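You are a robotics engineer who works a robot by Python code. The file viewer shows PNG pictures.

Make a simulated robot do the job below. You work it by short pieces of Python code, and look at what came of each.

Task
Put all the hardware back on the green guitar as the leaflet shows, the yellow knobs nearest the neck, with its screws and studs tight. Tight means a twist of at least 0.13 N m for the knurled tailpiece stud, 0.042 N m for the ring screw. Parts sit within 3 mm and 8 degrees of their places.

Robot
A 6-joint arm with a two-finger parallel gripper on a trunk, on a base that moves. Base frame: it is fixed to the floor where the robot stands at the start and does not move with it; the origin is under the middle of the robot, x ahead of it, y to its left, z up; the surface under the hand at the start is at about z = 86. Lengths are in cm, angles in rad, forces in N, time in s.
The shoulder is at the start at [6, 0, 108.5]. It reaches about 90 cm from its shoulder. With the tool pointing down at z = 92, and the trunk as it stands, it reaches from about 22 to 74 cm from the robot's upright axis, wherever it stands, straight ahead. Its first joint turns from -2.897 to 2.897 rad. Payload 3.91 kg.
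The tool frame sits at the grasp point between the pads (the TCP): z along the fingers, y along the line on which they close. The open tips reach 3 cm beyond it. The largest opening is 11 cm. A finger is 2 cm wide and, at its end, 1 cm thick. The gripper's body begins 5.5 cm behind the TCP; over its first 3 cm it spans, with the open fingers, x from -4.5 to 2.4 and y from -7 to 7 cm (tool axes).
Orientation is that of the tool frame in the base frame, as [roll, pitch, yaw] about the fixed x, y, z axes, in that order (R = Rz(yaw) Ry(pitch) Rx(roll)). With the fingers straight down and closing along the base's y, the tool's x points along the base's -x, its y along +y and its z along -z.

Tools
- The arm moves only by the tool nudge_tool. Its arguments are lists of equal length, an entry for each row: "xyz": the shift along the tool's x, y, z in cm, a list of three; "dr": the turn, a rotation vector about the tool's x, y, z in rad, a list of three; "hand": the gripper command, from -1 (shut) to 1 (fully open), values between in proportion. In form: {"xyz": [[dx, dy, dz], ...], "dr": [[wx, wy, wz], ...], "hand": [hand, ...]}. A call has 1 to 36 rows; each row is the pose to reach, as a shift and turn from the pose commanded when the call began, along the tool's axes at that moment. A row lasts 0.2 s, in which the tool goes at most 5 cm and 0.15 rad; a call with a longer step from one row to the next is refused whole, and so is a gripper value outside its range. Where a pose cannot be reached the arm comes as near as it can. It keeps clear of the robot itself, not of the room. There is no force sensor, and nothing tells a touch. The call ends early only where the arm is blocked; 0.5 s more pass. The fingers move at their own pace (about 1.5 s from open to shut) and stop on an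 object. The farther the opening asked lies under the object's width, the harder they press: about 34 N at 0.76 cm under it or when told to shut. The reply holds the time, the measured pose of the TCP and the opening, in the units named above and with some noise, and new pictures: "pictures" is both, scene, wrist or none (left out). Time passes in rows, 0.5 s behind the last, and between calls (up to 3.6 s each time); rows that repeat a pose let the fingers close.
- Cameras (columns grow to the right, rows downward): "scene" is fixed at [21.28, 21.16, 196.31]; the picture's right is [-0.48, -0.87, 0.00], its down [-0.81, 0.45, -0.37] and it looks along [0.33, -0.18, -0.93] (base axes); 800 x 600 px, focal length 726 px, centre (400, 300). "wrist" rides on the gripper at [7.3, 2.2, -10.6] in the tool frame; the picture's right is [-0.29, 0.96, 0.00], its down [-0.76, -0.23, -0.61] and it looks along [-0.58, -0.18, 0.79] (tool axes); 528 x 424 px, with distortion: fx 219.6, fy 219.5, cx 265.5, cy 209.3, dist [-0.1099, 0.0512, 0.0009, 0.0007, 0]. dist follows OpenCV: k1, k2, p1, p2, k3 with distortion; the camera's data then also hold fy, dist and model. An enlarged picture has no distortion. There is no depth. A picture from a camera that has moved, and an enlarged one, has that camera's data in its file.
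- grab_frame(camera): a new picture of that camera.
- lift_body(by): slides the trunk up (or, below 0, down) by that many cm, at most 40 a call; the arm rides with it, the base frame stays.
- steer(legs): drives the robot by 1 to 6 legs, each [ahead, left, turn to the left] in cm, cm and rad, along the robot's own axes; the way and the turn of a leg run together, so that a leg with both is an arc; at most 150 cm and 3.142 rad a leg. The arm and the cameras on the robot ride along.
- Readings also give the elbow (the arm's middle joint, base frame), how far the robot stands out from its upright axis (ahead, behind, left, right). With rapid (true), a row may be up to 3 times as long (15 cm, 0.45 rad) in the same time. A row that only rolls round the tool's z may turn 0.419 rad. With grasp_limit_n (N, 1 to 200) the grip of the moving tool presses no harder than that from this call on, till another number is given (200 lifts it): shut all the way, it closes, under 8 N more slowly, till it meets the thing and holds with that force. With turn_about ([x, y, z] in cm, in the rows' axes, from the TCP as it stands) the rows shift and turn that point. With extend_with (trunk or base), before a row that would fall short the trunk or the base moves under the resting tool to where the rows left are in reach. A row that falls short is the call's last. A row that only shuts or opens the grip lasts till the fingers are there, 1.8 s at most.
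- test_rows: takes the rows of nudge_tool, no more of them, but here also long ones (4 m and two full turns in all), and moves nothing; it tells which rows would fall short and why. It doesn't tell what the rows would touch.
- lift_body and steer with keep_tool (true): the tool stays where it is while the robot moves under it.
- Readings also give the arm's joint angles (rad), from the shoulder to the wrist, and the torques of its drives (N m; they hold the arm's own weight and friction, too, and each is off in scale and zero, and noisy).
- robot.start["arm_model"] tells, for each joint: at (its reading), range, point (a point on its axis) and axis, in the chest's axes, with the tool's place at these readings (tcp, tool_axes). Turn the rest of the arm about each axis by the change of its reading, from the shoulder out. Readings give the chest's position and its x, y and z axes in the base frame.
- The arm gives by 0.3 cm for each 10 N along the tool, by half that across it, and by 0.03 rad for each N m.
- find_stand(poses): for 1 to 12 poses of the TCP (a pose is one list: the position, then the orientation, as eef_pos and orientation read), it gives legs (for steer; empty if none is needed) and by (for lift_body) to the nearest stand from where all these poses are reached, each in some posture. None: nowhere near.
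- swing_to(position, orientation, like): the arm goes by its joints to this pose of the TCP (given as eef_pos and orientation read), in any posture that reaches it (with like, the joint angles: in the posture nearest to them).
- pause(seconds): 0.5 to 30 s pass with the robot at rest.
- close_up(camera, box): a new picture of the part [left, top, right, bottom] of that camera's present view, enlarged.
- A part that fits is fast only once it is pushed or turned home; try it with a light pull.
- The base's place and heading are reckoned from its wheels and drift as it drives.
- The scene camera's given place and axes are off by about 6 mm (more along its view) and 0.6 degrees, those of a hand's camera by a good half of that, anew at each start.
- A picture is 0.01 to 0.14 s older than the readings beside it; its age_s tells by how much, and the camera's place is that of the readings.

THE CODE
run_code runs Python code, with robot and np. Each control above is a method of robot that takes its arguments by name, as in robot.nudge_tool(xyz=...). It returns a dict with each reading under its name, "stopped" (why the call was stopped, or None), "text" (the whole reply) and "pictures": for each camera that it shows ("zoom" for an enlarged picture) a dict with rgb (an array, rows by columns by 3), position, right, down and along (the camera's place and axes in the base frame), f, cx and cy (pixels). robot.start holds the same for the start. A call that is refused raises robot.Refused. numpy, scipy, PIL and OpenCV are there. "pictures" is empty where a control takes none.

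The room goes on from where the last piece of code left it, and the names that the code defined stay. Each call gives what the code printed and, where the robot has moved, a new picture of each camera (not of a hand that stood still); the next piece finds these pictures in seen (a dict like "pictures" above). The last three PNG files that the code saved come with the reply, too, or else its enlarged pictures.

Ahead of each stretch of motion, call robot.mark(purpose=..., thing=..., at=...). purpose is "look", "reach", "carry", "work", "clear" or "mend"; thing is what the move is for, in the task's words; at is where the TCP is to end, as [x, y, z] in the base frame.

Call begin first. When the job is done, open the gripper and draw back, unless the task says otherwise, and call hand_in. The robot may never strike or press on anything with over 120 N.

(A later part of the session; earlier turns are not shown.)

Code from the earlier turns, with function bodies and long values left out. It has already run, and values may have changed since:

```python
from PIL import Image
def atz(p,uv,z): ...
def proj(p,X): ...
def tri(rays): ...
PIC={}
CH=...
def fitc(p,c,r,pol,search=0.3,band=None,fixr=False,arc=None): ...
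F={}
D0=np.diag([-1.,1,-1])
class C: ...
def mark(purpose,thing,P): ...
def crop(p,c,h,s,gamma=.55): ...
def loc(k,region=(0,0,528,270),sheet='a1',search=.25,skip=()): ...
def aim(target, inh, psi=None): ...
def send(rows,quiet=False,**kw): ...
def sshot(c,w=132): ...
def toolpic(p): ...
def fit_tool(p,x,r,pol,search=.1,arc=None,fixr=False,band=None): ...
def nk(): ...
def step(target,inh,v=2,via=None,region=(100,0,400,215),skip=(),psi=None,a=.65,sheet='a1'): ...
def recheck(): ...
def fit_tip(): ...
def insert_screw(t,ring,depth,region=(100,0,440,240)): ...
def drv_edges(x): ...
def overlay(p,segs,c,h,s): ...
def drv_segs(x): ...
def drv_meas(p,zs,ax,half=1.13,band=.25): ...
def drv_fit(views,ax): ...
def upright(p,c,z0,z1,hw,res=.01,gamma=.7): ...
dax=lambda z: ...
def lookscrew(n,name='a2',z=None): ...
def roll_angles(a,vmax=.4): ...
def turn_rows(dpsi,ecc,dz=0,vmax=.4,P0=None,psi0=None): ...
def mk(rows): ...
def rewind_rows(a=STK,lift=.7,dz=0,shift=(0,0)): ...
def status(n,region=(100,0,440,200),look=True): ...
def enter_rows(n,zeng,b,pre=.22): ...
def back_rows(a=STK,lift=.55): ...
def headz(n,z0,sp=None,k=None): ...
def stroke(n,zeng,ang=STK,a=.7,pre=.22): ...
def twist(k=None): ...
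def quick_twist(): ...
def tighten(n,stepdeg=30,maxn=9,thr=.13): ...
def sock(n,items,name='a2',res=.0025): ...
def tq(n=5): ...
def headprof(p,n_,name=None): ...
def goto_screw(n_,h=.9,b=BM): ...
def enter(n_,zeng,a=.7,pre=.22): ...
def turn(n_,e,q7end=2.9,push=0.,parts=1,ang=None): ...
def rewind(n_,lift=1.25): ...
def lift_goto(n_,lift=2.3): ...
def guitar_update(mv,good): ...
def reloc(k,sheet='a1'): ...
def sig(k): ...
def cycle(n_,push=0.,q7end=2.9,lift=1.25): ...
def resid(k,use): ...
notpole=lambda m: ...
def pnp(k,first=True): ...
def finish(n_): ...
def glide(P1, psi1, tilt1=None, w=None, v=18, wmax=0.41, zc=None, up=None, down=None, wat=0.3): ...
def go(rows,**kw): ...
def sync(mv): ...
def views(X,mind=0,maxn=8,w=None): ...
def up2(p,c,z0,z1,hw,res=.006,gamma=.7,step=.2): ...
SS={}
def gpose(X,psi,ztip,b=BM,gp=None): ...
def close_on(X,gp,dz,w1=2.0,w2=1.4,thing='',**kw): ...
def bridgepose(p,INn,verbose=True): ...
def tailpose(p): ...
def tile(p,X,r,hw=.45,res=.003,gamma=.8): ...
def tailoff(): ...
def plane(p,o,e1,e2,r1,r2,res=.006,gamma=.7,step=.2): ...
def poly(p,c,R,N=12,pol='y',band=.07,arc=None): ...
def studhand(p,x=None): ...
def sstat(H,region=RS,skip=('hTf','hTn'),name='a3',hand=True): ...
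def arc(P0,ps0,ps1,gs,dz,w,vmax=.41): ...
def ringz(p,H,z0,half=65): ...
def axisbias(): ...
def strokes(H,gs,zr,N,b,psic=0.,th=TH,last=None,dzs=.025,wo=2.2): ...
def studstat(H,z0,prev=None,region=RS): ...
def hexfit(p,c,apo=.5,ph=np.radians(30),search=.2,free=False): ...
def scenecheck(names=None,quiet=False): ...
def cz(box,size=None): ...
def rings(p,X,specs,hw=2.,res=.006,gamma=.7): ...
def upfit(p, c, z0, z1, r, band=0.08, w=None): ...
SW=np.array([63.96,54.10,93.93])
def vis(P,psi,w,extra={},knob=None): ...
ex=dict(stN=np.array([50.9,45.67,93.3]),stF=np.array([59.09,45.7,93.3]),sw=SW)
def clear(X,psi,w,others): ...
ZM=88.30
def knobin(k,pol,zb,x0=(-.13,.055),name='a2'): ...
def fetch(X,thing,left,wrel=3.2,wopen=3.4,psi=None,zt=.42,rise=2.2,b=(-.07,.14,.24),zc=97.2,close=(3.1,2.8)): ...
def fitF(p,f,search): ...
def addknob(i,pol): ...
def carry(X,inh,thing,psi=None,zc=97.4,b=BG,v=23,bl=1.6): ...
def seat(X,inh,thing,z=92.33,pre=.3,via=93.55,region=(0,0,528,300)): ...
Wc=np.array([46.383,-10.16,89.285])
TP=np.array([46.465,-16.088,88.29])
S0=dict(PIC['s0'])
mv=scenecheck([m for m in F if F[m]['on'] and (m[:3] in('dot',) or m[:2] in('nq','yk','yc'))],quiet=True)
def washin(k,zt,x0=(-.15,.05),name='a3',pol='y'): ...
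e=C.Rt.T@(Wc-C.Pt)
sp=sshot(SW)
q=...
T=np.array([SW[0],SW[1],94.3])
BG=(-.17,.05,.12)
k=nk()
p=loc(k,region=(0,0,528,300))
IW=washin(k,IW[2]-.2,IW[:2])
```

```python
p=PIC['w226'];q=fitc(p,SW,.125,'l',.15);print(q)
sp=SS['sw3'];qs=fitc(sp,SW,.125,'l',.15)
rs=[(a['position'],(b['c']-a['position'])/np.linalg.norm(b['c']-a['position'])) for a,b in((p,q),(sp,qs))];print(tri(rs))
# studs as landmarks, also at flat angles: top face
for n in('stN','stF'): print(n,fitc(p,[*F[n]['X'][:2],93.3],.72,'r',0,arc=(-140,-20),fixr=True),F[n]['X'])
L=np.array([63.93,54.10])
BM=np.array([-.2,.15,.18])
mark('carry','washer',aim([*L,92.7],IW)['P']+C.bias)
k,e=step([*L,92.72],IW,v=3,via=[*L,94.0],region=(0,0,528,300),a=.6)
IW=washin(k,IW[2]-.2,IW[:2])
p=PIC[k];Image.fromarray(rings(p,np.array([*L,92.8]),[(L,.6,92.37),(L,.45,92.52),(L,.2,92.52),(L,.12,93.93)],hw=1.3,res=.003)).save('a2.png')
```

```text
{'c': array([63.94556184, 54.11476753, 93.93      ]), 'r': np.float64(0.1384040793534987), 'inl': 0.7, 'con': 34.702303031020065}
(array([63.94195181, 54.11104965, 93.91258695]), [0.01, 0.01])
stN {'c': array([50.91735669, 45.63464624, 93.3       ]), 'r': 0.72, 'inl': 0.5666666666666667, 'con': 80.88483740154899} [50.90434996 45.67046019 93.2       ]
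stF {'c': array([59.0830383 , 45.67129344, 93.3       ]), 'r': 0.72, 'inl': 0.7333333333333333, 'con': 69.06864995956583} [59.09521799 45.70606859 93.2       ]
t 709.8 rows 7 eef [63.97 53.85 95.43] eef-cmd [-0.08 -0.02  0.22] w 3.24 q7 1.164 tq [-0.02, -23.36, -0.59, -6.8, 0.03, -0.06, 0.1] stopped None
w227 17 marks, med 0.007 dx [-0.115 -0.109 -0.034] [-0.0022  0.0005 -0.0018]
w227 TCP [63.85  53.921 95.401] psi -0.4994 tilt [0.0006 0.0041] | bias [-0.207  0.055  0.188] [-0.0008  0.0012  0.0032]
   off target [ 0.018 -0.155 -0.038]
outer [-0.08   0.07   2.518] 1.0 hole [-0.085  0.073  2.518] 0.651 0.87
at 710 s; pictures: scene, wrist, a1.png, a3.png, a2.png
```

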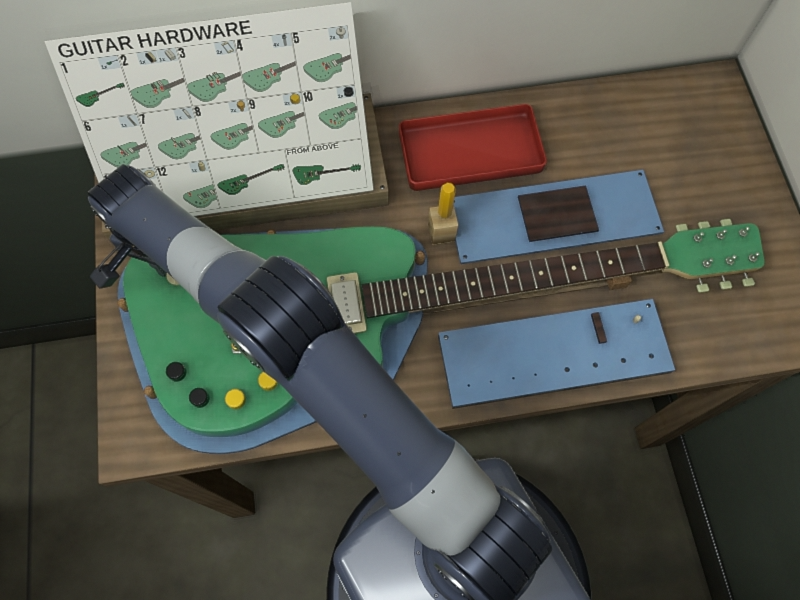

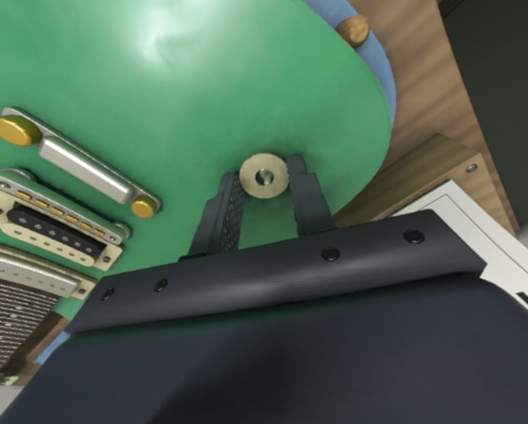

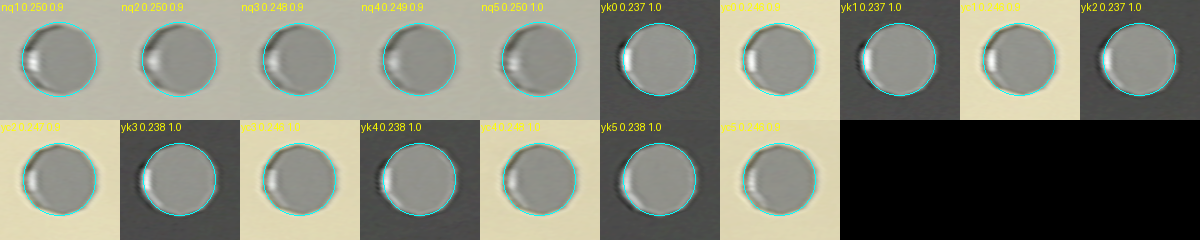

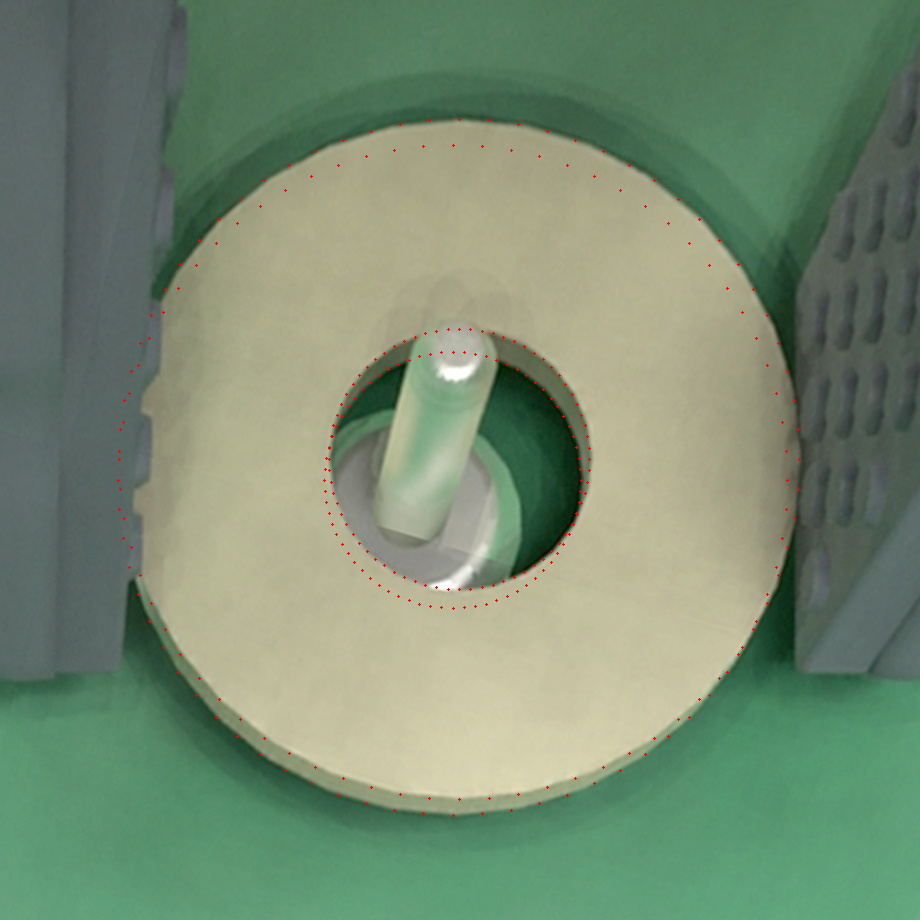

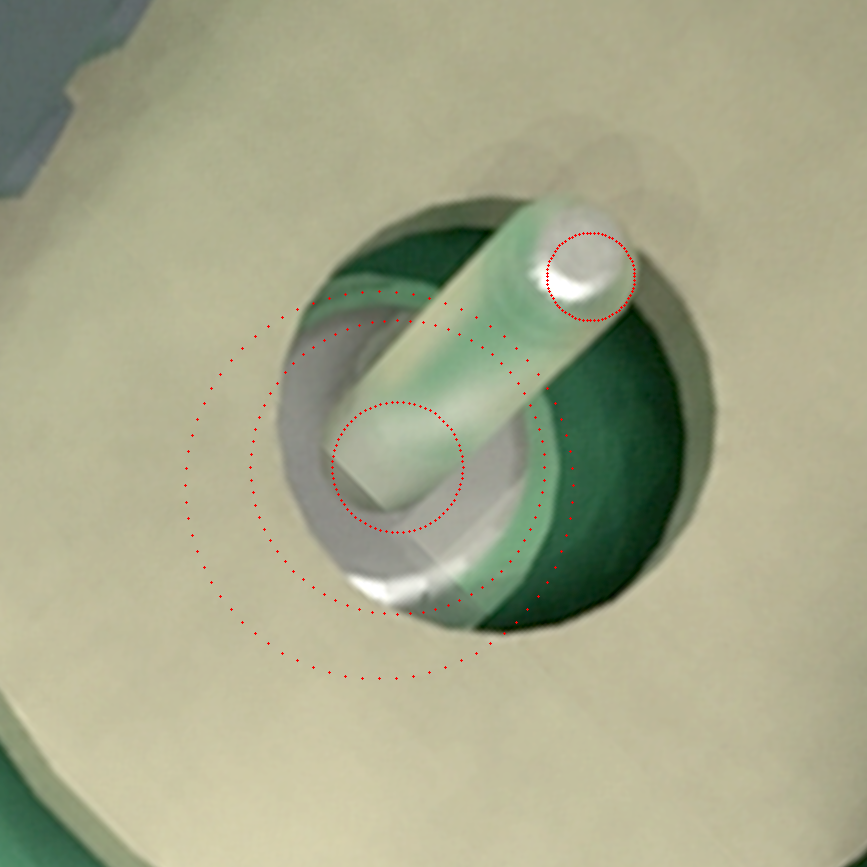

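```python
L2=np.array([63.985,54.135]);BM=np.array([-.21,.09,.18])
mark('carry','washer',aim([*L2,92.13],IW)['P']+C.bias)
k,e=step([*L2,92.13],IW,v=1.5,via=[*L2,92.62],region=(0,0,528,300),a=.7)
IW2=washin(k,IW[2]-.2,IW[:2])
p=PIC[k];Image.fromarray(rings(p,np.array([*L,92.4]),[(L2,.6,92.37),(L2,.45,92.52),(L2,.2,92.52),(L2,.12,93.93)],hw=1.5,res=.004)).save('a2.png')
```

```text
t 711.4 rows 5 eef [64.11 53.87 94.72] eef-cmd [ 0.01 -0.18  0.06] w 3.05 q7 1.166 tq [-1.12, -24.2, -0.47, -5.69, 0.28, 0.31, 0.07] stopped None
w228 16 marks, med 0.007 dx [-0.011  0.017 -0.099] [-0.0011  0.0001 -0.0016]
w228 TCP [64.006 54.014 94.749] psi -0.4991 tilt [0.0006 0.0016] | bias [-0.088 -0.031  0.086] [-0.0007 -0.0014  0.0035]
   off target [ 0.126 -0.096 -0.099]
outer [0.136 0.075 2.518] 1.0 hole [0.134 0.065 2.518] 0.66 1.0
at 711 s; pictures: scene, wrist, a1.png, a3.png, a2.png
```

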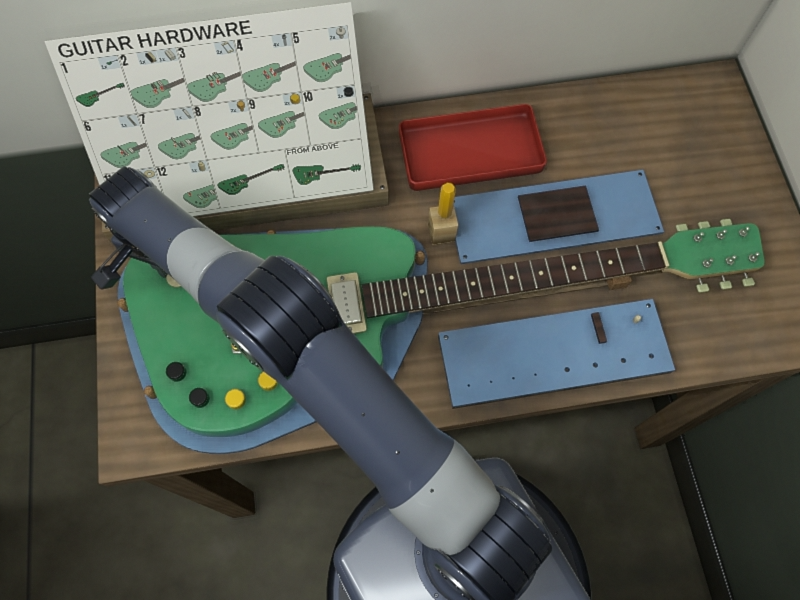

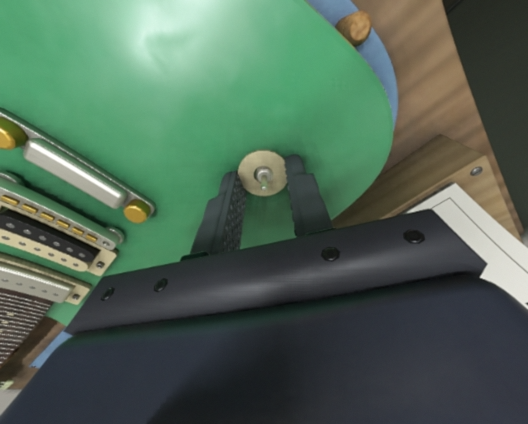

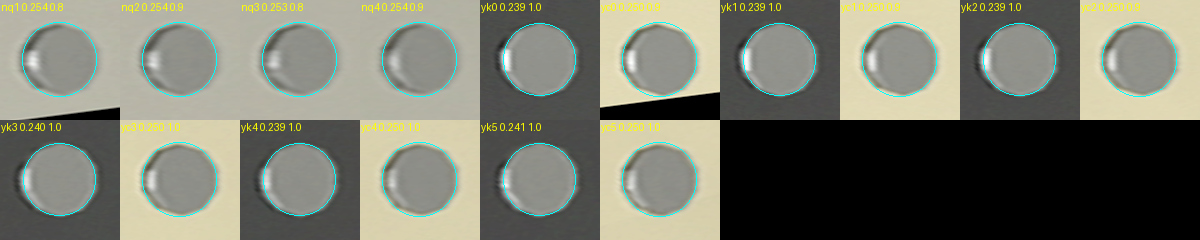

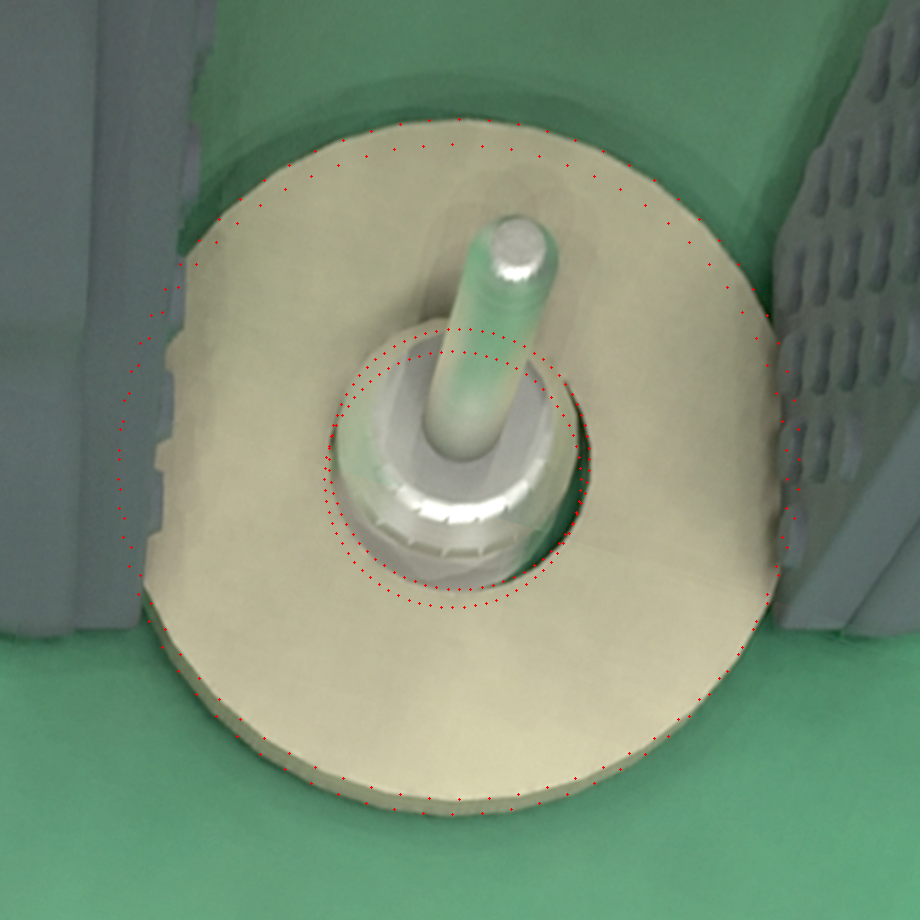

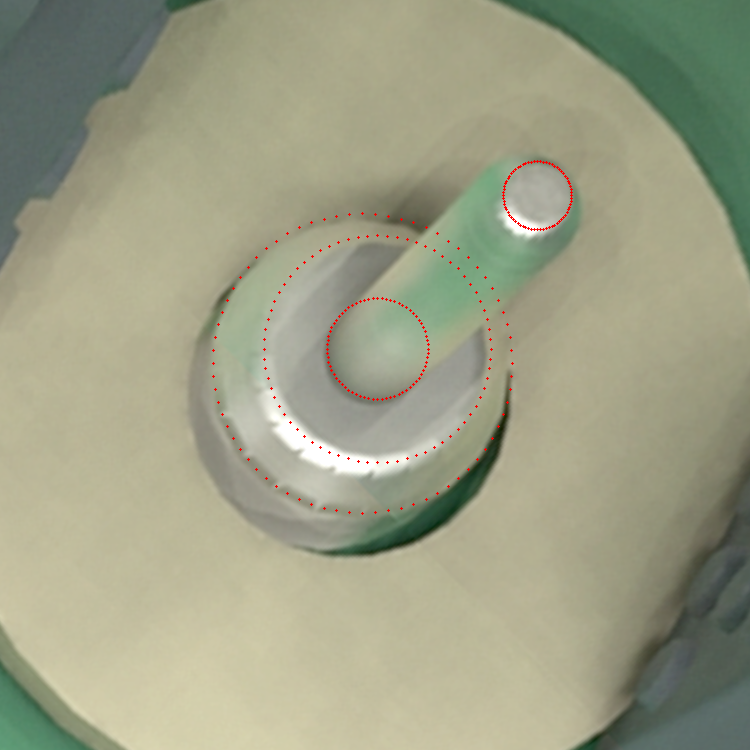

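```python
r=fetch(TP[:2],'switch tip','washer',wrel=3.9,rise=2.95,psi=-.5,wopen=1.9,zt=.4,b=(-.17,.11,.10),zc=97.4,close=None)
k=nk();p=loc(k,region=(0,0,528,270))
e=C.Rt.T@(TP-C.Pt);print(e)
Image.fromarray(rings(p,TP+[0,0,.8],[(TP,.48,88.29),(TP,.48,89.29),(TP,.48,89.59),(TP,.3,89.89)],hw=1.8,res=.004)).save('a2.png')
sp=sshot(SW);SS['wa2']=sp
Ww=np.array([*L2,92.123]);q=fitc(sp,Ww,1.7,'r',.3);print(q)
Image.fromarray(rings(sp,q['c'],[(q['c'],1.7,92.123),(q['c'],1.7,91.923),(SW,.12,93.93)],hw=2.3,res=.006)).save('a3.png')
```

```text
t 711.9 rows 1 eef [63.89 53.94 94.75] eef-cmd [-0.21 -0.11  0.09] w 3.95 q7 1.168 tq [0.66, -23.56, -0.27, -6.57, 0.11, 0.11, -0.03] stopped None
t 718.0 rows 25 eef [ 46.49 -16.2   91.55] eef-cmd [-0.01 -0.02  0.1 ] w 1.85 q7 -0.318 tq [-0.04, -18.02, -0.45, -4.46, -0.08, -0.04, 0.06] stopped None
w229 4 marks, med 0.003 dx [-0.172 -0.114  0.036] [0.0002 0.0005 0.0013]
w229 TCP [ 46.401 -16.077  91.59 ] psi -0.4980 tilt [-0.0028  0.0002] | bias [-0.094  0.107  0.14 ] [-0.0041 -0.0027  0.002 ]
[-0.05754858  0.02929505  3.30021652]
{'c': array([63.87487052, 54.10792474, 92.123     ]), 'r': np.float64(1.707517453750778), 'inl': 0.7666666666666667, 'con': 25.1300780846508}
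at 718 s; pictures: scene, wrist, a1.png, a2.png, a3.png
```

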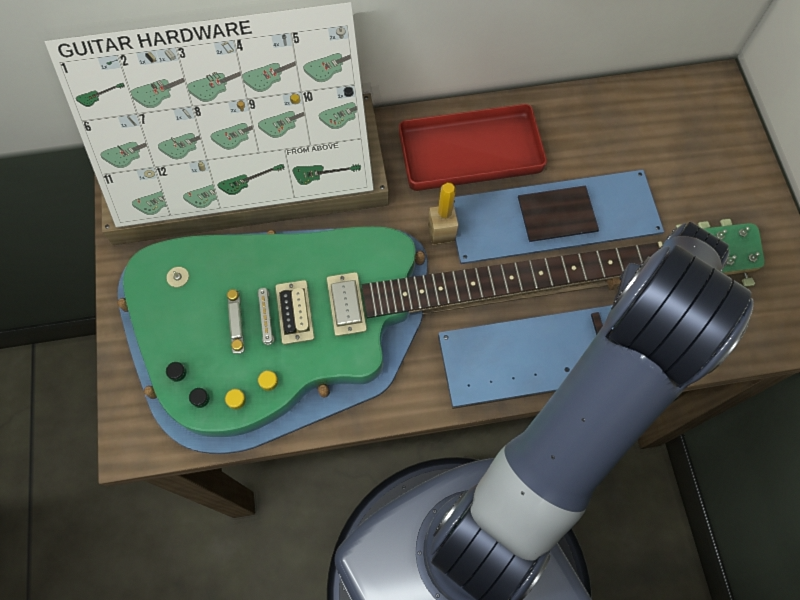

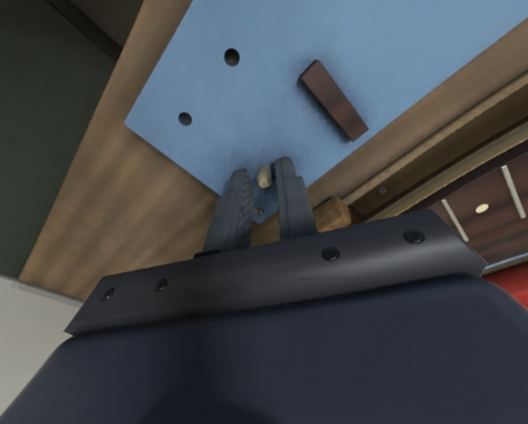

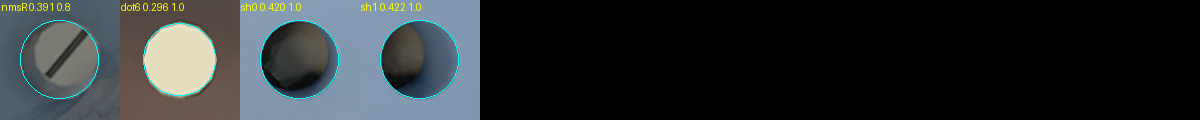

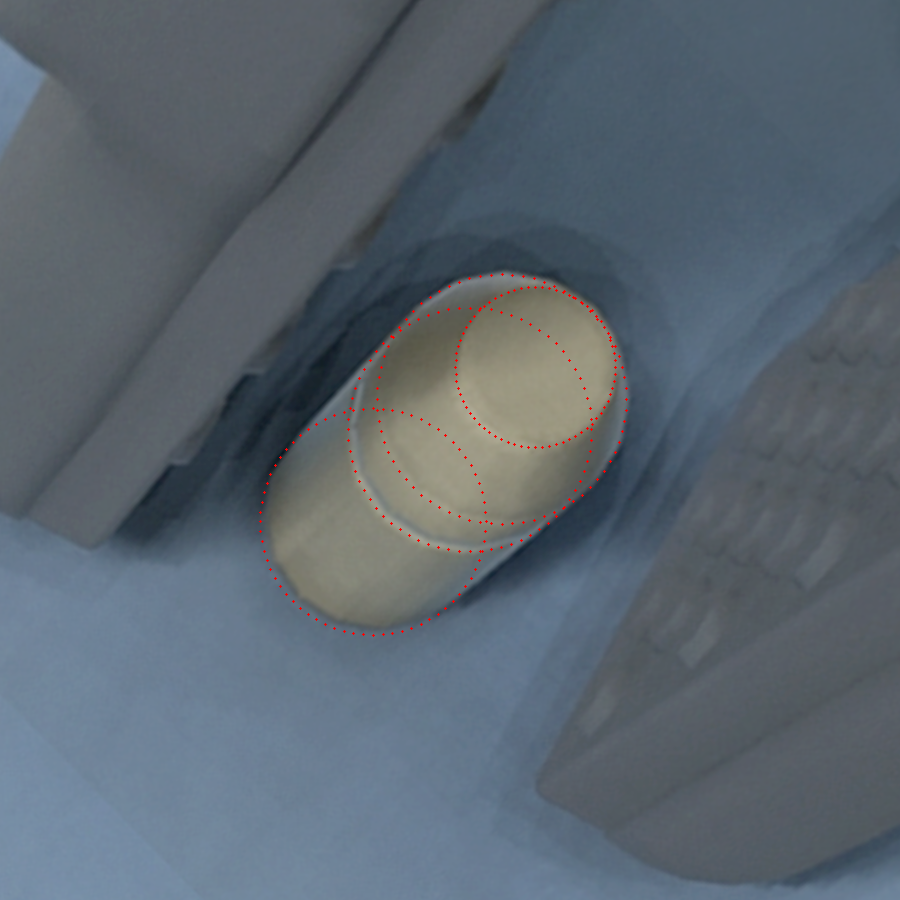

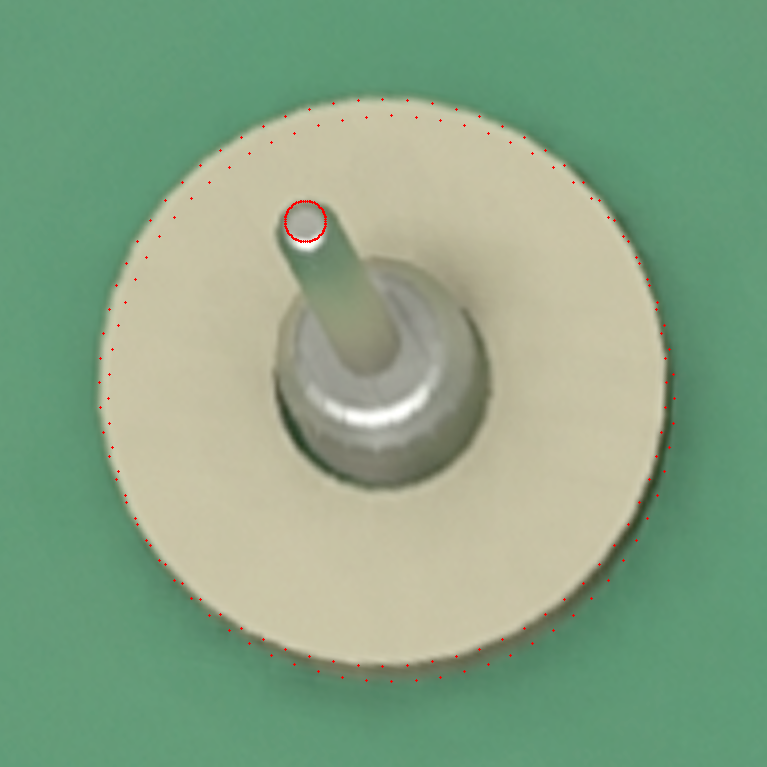

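```python
mark('reach','switch tip',C.Pt)
r=send([(C.P.copy(),C.psi,C.tilt.copy(),w) for w in(1.4,1.1,0)])
k=nk();p=loc(k,region=(0,0,528,270))
def tipin(k,zb,x0=(-.06,.055),name='a3'):
    p=PIC[k];tp=toolpic(p)
    t,qt=fit_tool(p,[x0[0],x0[1],zb-1.6],.3,'y',search=0,arc=(-60,30),fixr=True,band=.12)
    b,qb=fit_tool(p,[x0[0],x0[1],zb],.46,'y',search=0,arc=(120,215),fixr=True,band=.12)
    print('bottom',b.round(3),round(qb['inl'],2),'top',t.round(3),round(qt['inl'],2))
    c=D0@np.array([x0[0],x0[1],zb]);zz=-zb
    if name: Image.fromarray(rings(tp,np.array([c[0],c[1],zz+.6]),[(c,.48,zz),(c,.48,zz+1.),(c,.48,zz+1.3),(c,.3,zz+1.6)],hw=1.5,res=.0035)).save(name+'.png')
    return b,t
e=C.Rt.T@(TP-C.Pt);print(e);b_,t_=tipin(k,e[2],(e[0],.06))
```

```text
t 719.2 rows 3 eef [ 46.46 -16.19  91.58] eef-cmd [-0.03 -0.01  0.13] w 0.85 q7 -0.318 tq [0.15, -17.3, -0.5, -4.79, 0.02, 0.06, 0.01] stopped None
w230 3 marks, med 0.002 dx [-0.134 -0.019  0.013] [-0.0001  0.0004  0.0015]
w230 TCP [ 46.418 -15.959  91.591] psi -0.4979 tilt [-0.0022  0.0008] | bias [-0.077  0.224  0.141] [-0.0035 -0.0022  0.0021]
[-0.10174731 -0.082985    3.30094032]
bottom [-0.136  0.048  3.301] 0.8 top [-0.123  0.051  1.701] 0.98
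at 719 s; pictures: scene, wrist, a1.png, a3.png
```

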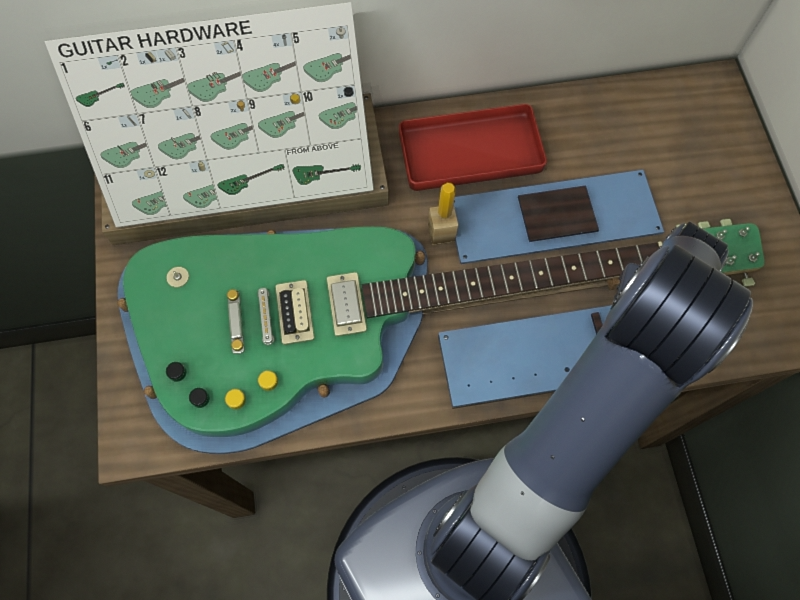

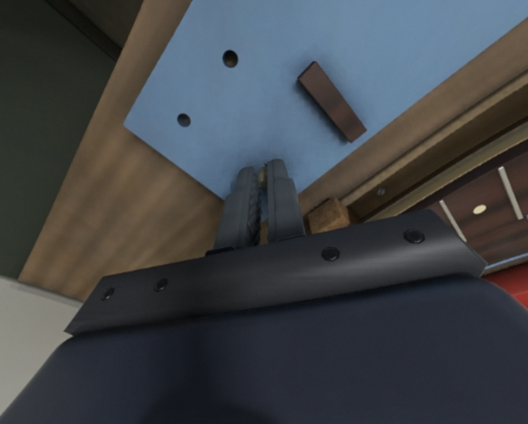

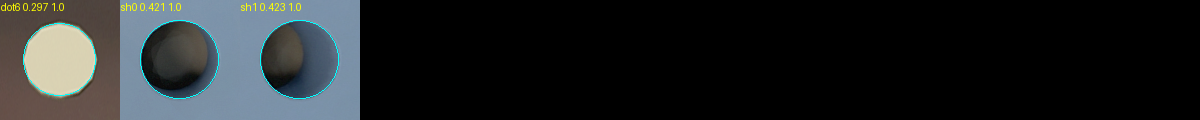

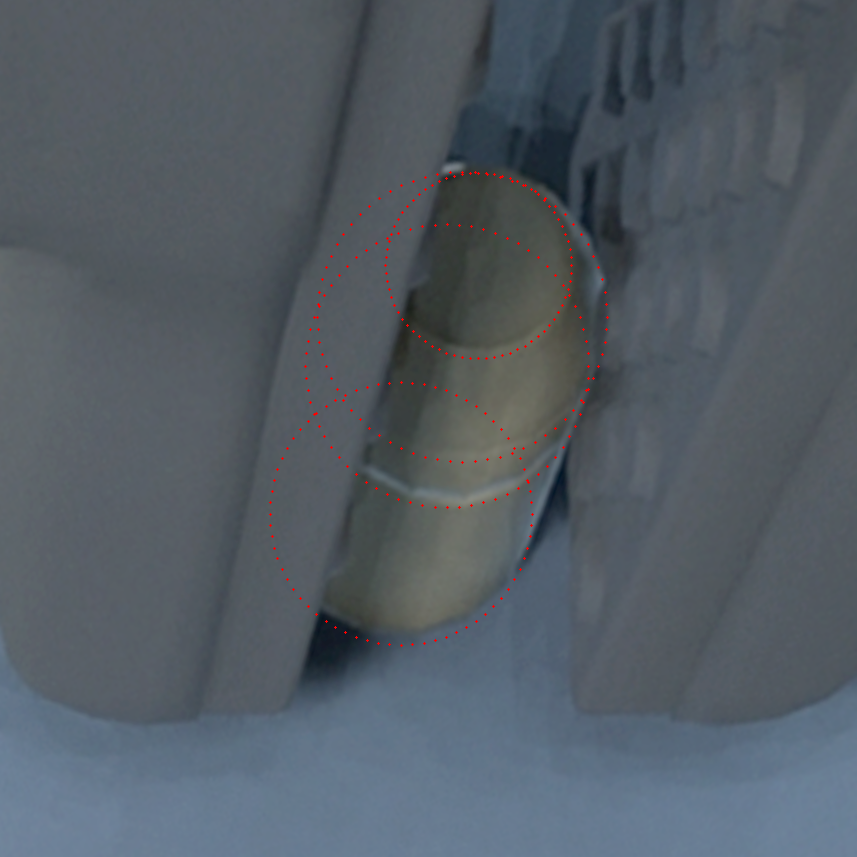

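```python
IT=np.array([-.127,.05,3.30]);L3=np.array([63.965,54.12])
T=np.array([*L3,94.3]);BG=(-.21,.12,.19)
r=carry(T,IT,'switch tip',-.5,zc=98.1,b=BG,bl=2.2)
k=nk();p=loc(k,region=(0,0,528,300))
b_,t_=tipin(k,IT[2],IT[:2]);print('off',(C.Pt+C.Rt@IT-T).round(3))
def swview(k,Lx,name='a2'):
    p=PIC[k];d=np.array([*Lx,92.1])-p['position'];az=np.degrees(np.arctan2(d[1],d[0]))
    h=fitc(p,[*Lx,92.123],.65,'d',0,arc=(az+110,az+250),fixr=True,band=.15);o=fitc(p,[*Lx,91.923],1.7,'r',0,arc=(az+110,az+250),fixr=True,band=.2)
    print('hole',h and (h['c'].round(3),round(h['inl'],2)),'outer',o and (o['c'].round(3),round(o['inl'],2)))
    Image.fromarray(rings(p,np.array([*Lx,92.6]),[(Lx,.6,92.37),(Lx,.45,92.52),(Lx,.2,92.52),(Lx,.12,93.93)],hw=1.6,res=.0035)).save(name+'.png')
swview(k,L3)
```

```text
t 724.1 rows 22 eef [63.85 54.32 97.58] eef-cmd [-0.19  0.3   0.17] w 0.85 q7 1.173 tq [0.05, -24.58, -0.48, -6.51, -0.04, -0.03, 0.08] stopped None
   pickups off by [ 0.017  0.023  0.005 -0.001]
w231 19 marks, med 0.009 dx [-0.081 -0.165  0.034] [-0.0007 -0.      0.0021]
w231 TCP [63.889 54.389 97.716] psi -0.4981 tilt [0.0011 0.0021] | bias [-0.15   0.372  0.306] [-0.0024 -0.      0.0041]
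bottom [-0.119  0.062  3.3  ] 0.71 top [-0.135  0.06   1.7  ] 0.79
off [0.052 0.256 0.116]
hole (array([63.896, 54.149, 92.123]), 1.0) outer (array([63.906, 54.126, 91.923]), 0.89)
at 724 s; pictures: scene, wrist, a1.png, a3.png, a2.png
```

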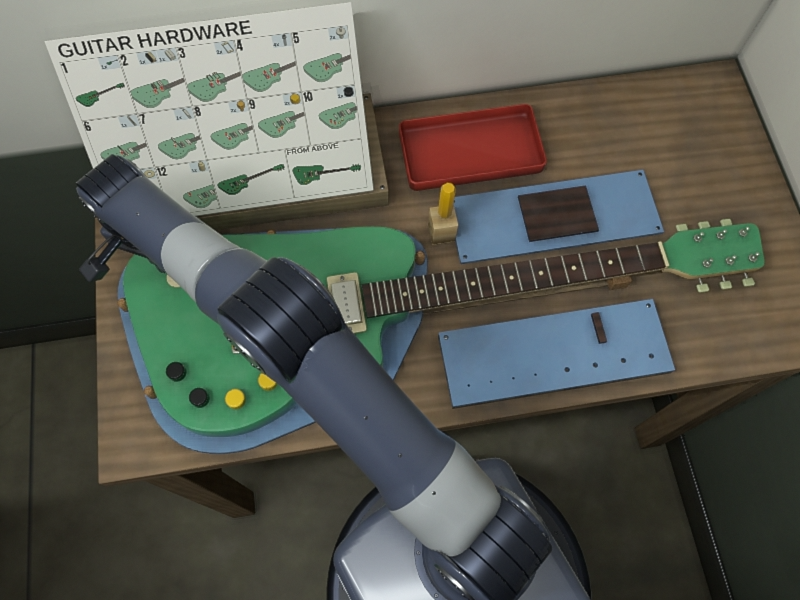

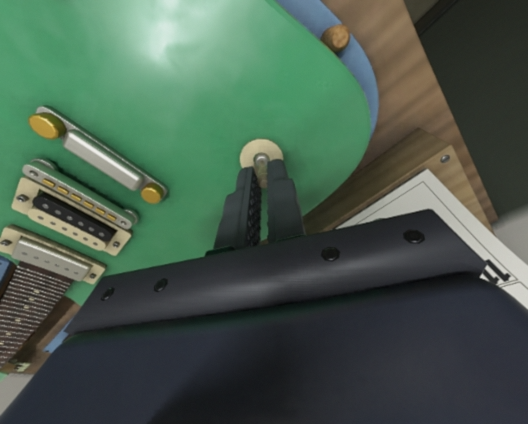

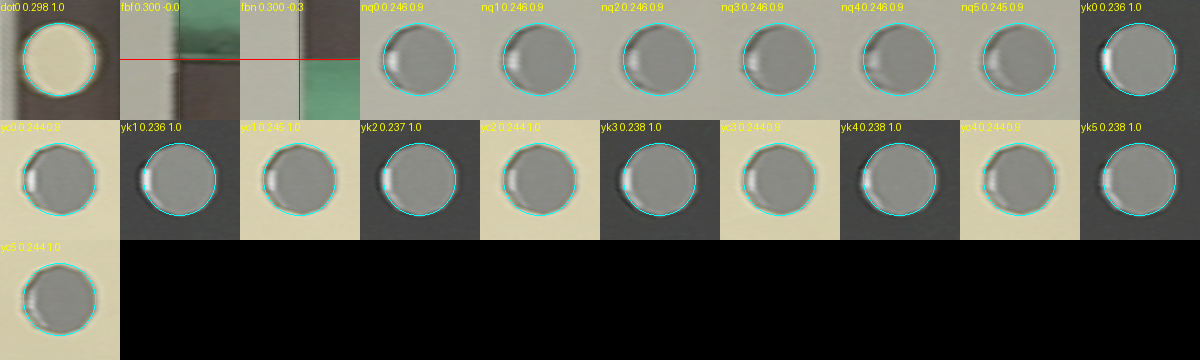

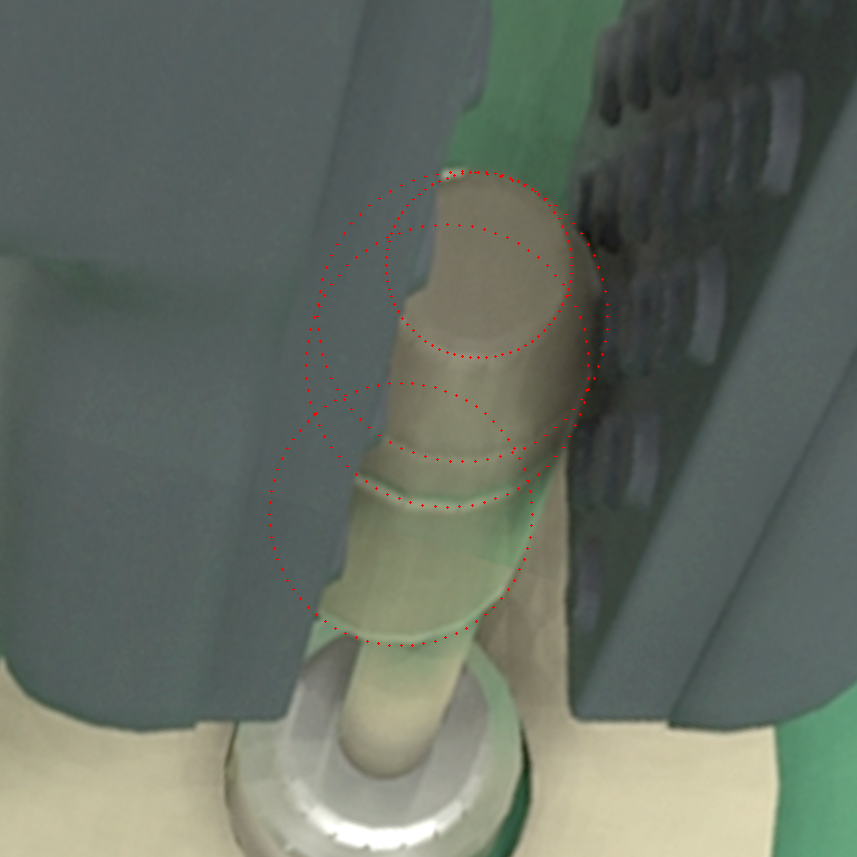

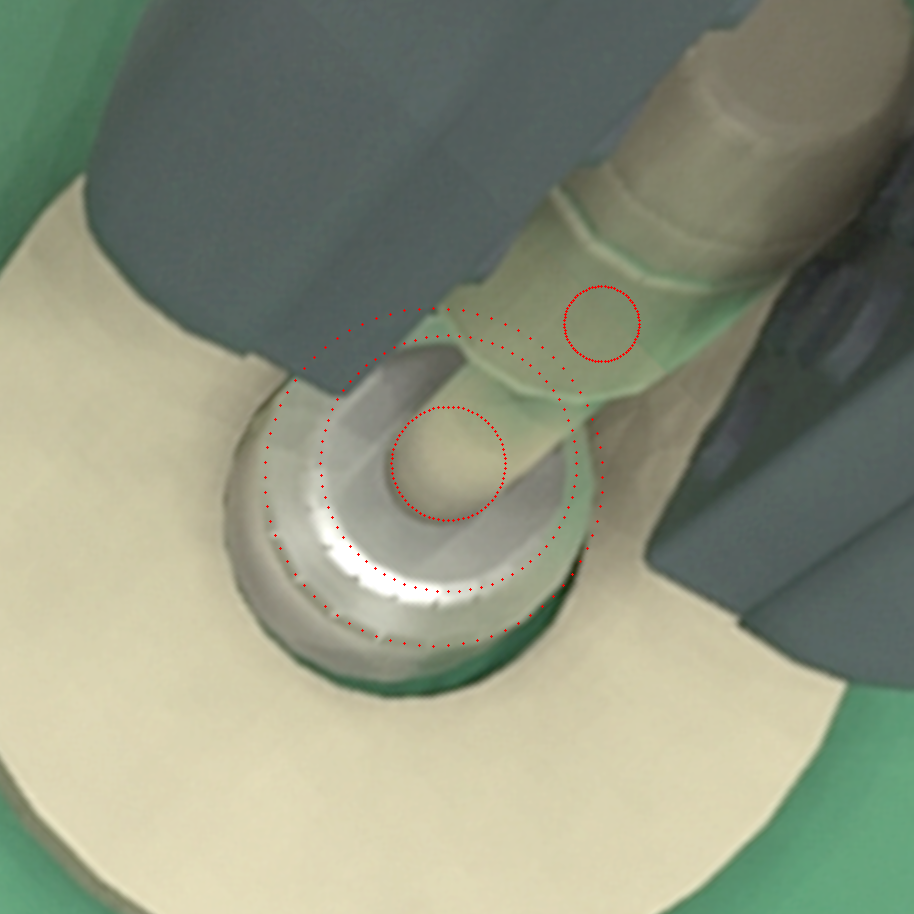

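```python
L3=np.array([63.955,54.135]);BM=np.array([-.19,.06,.17]);IT=np.array([-.127,.055,3.30])
mark('carry','switch tip',aim([*L3,94.08],IT)['P']+C.bias)
k,e=step([*L3,94.08],IT,v=1.5,region=(0,0,528,300),a=.35)
b_,t_=tipin(k,IT[2],IT[:2]);swview(k,L3)
```

```text
t 725.6 rows 3 eef [63.71 53.96 97.36] eef-cmd [-0.29 -0.02  0.2 ] w 0.85 q7 1.169 tq [0.25, -23.88, -0.38, -6.48, 0.04, -0.01, -0.01] stopped None
   pickups off by [0.022 0.022 0.009 0.01 ]
w232 20 marks, med 0.008 dx [ 0.007 -0.015 -0.045] [-0.0003 -0.0001  0.0005]
w232 TCP [63.714 54.106 97.417] psi -0.4974 tilt [0.0002 0.0015] | bias [-0.286  0.132  0.254] [-0.0033 -0.0007  0.0047]
   off target [-0.108 -0.041  0.036]
bottom [-0.117  0.051  3.3  ] 0.61 top [-0.126  0.042  1.7  ] 0.81
hole (array([63.895, 54.178, 92.123]), 1.0) outer (array([63.906, 54.157, 91.923]), 0.91)
at 726 s; pictures: scene, wrist, a1.png, a3.png, a2.png
```

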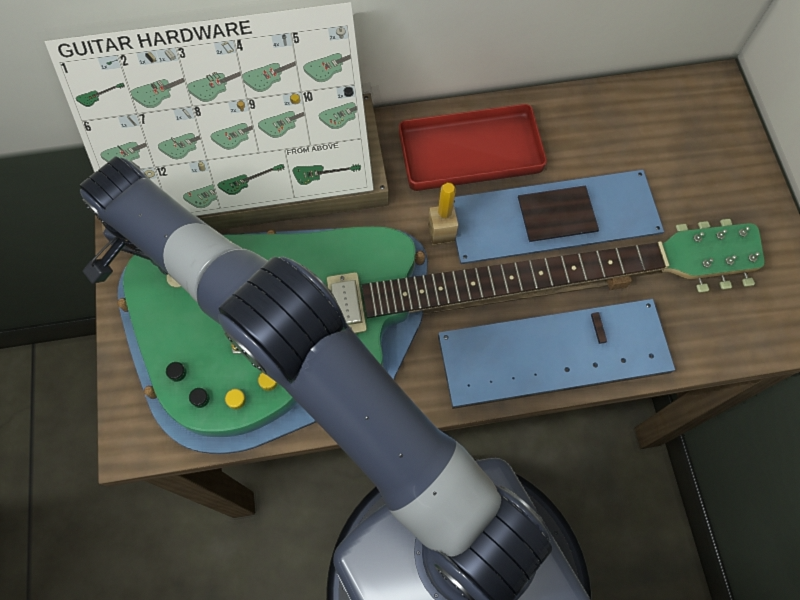

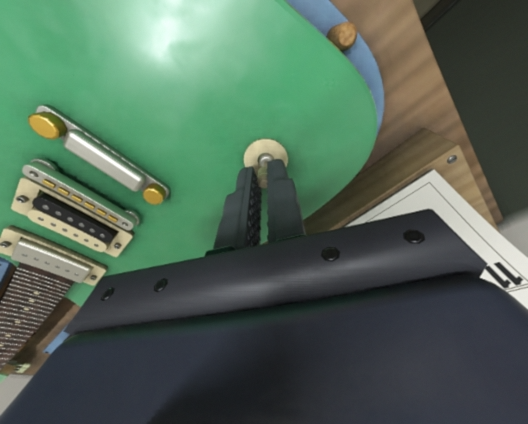

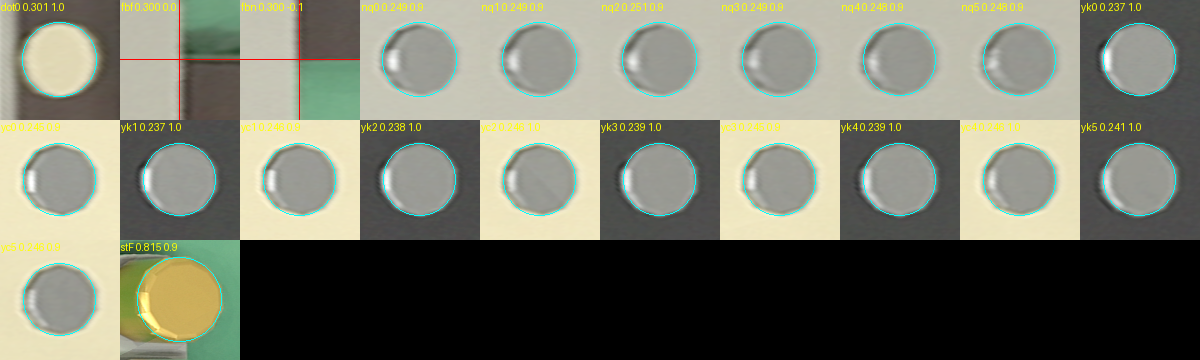

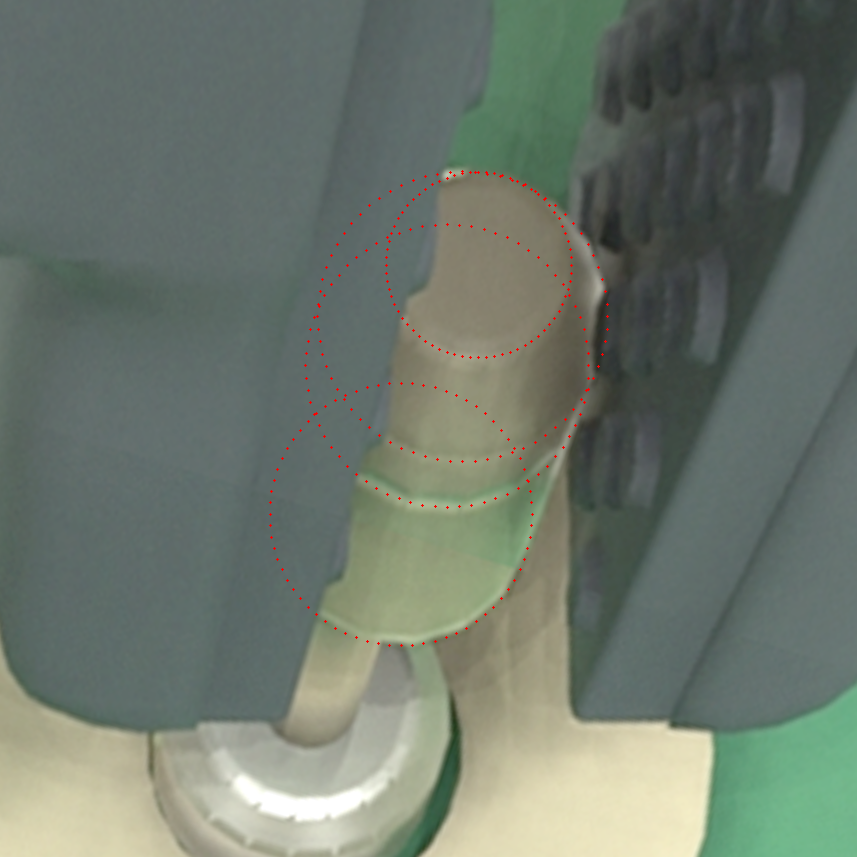

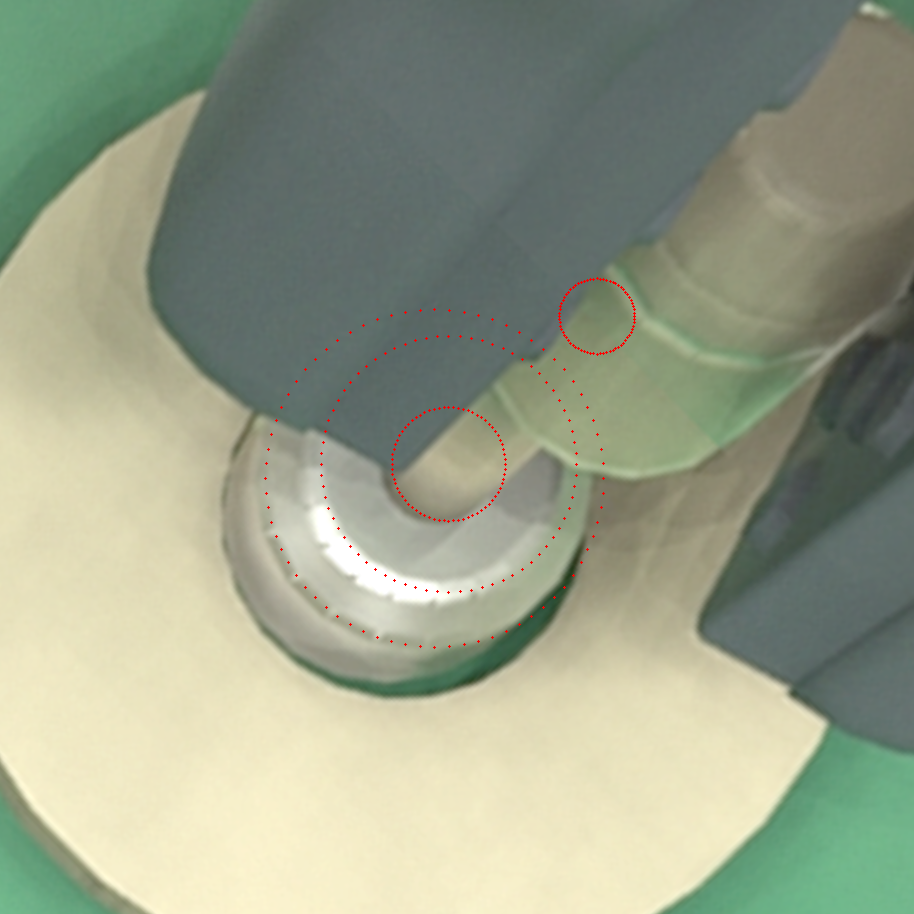

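```python
L3=np.array([63.953,54.16]);BM=np.array([-.2,.09,.19])
mark('carry','switch tip',aim([*L3,93.62],IT)['P']+C.bias)
k,e=step([*L3,93.62],IT,v=1.2,via=[*L3,94.05],region=(0,0,528,300),a=.6)
b_,t_=tipin(k,IT[2],IT[:2]);swview(k,L3)
```

```text
t 726.7 rows 5 eef [63.96 54.1  96.93] eef-cmd [-0.11  0.04  0.24] w 0.85 q7 1.169 tq [0.41, -24.0, -0.54, -7.2, -0.12, -0.11, 0.07] stopped None
w233 18 marks, med 0.006 dx [ 0.007 -0.11   0.031] [-0.0016 -0.0007 -0.0014]
w233 TCP [63.883 54.134 96.954] psi -0.4992 tilt [-0.0022  0.0035] | bias [-0.188  0.077  0.262] [-0.0057  0.0013  0.0029]
   off target [ 0.056 -0.046  0.034]
bottom [-0.114  0.058  3.3  ] 0.34 top [-0.134  0.057  1.7  ] 0.83
hole (array([63.887, 54.145, 92.123]), 0.96) outer (array([63.903, 54.113, 91.923]), 0.89)
at 727 s; pictures: scene, wrist, a1.png, a3.png, a2.png
```

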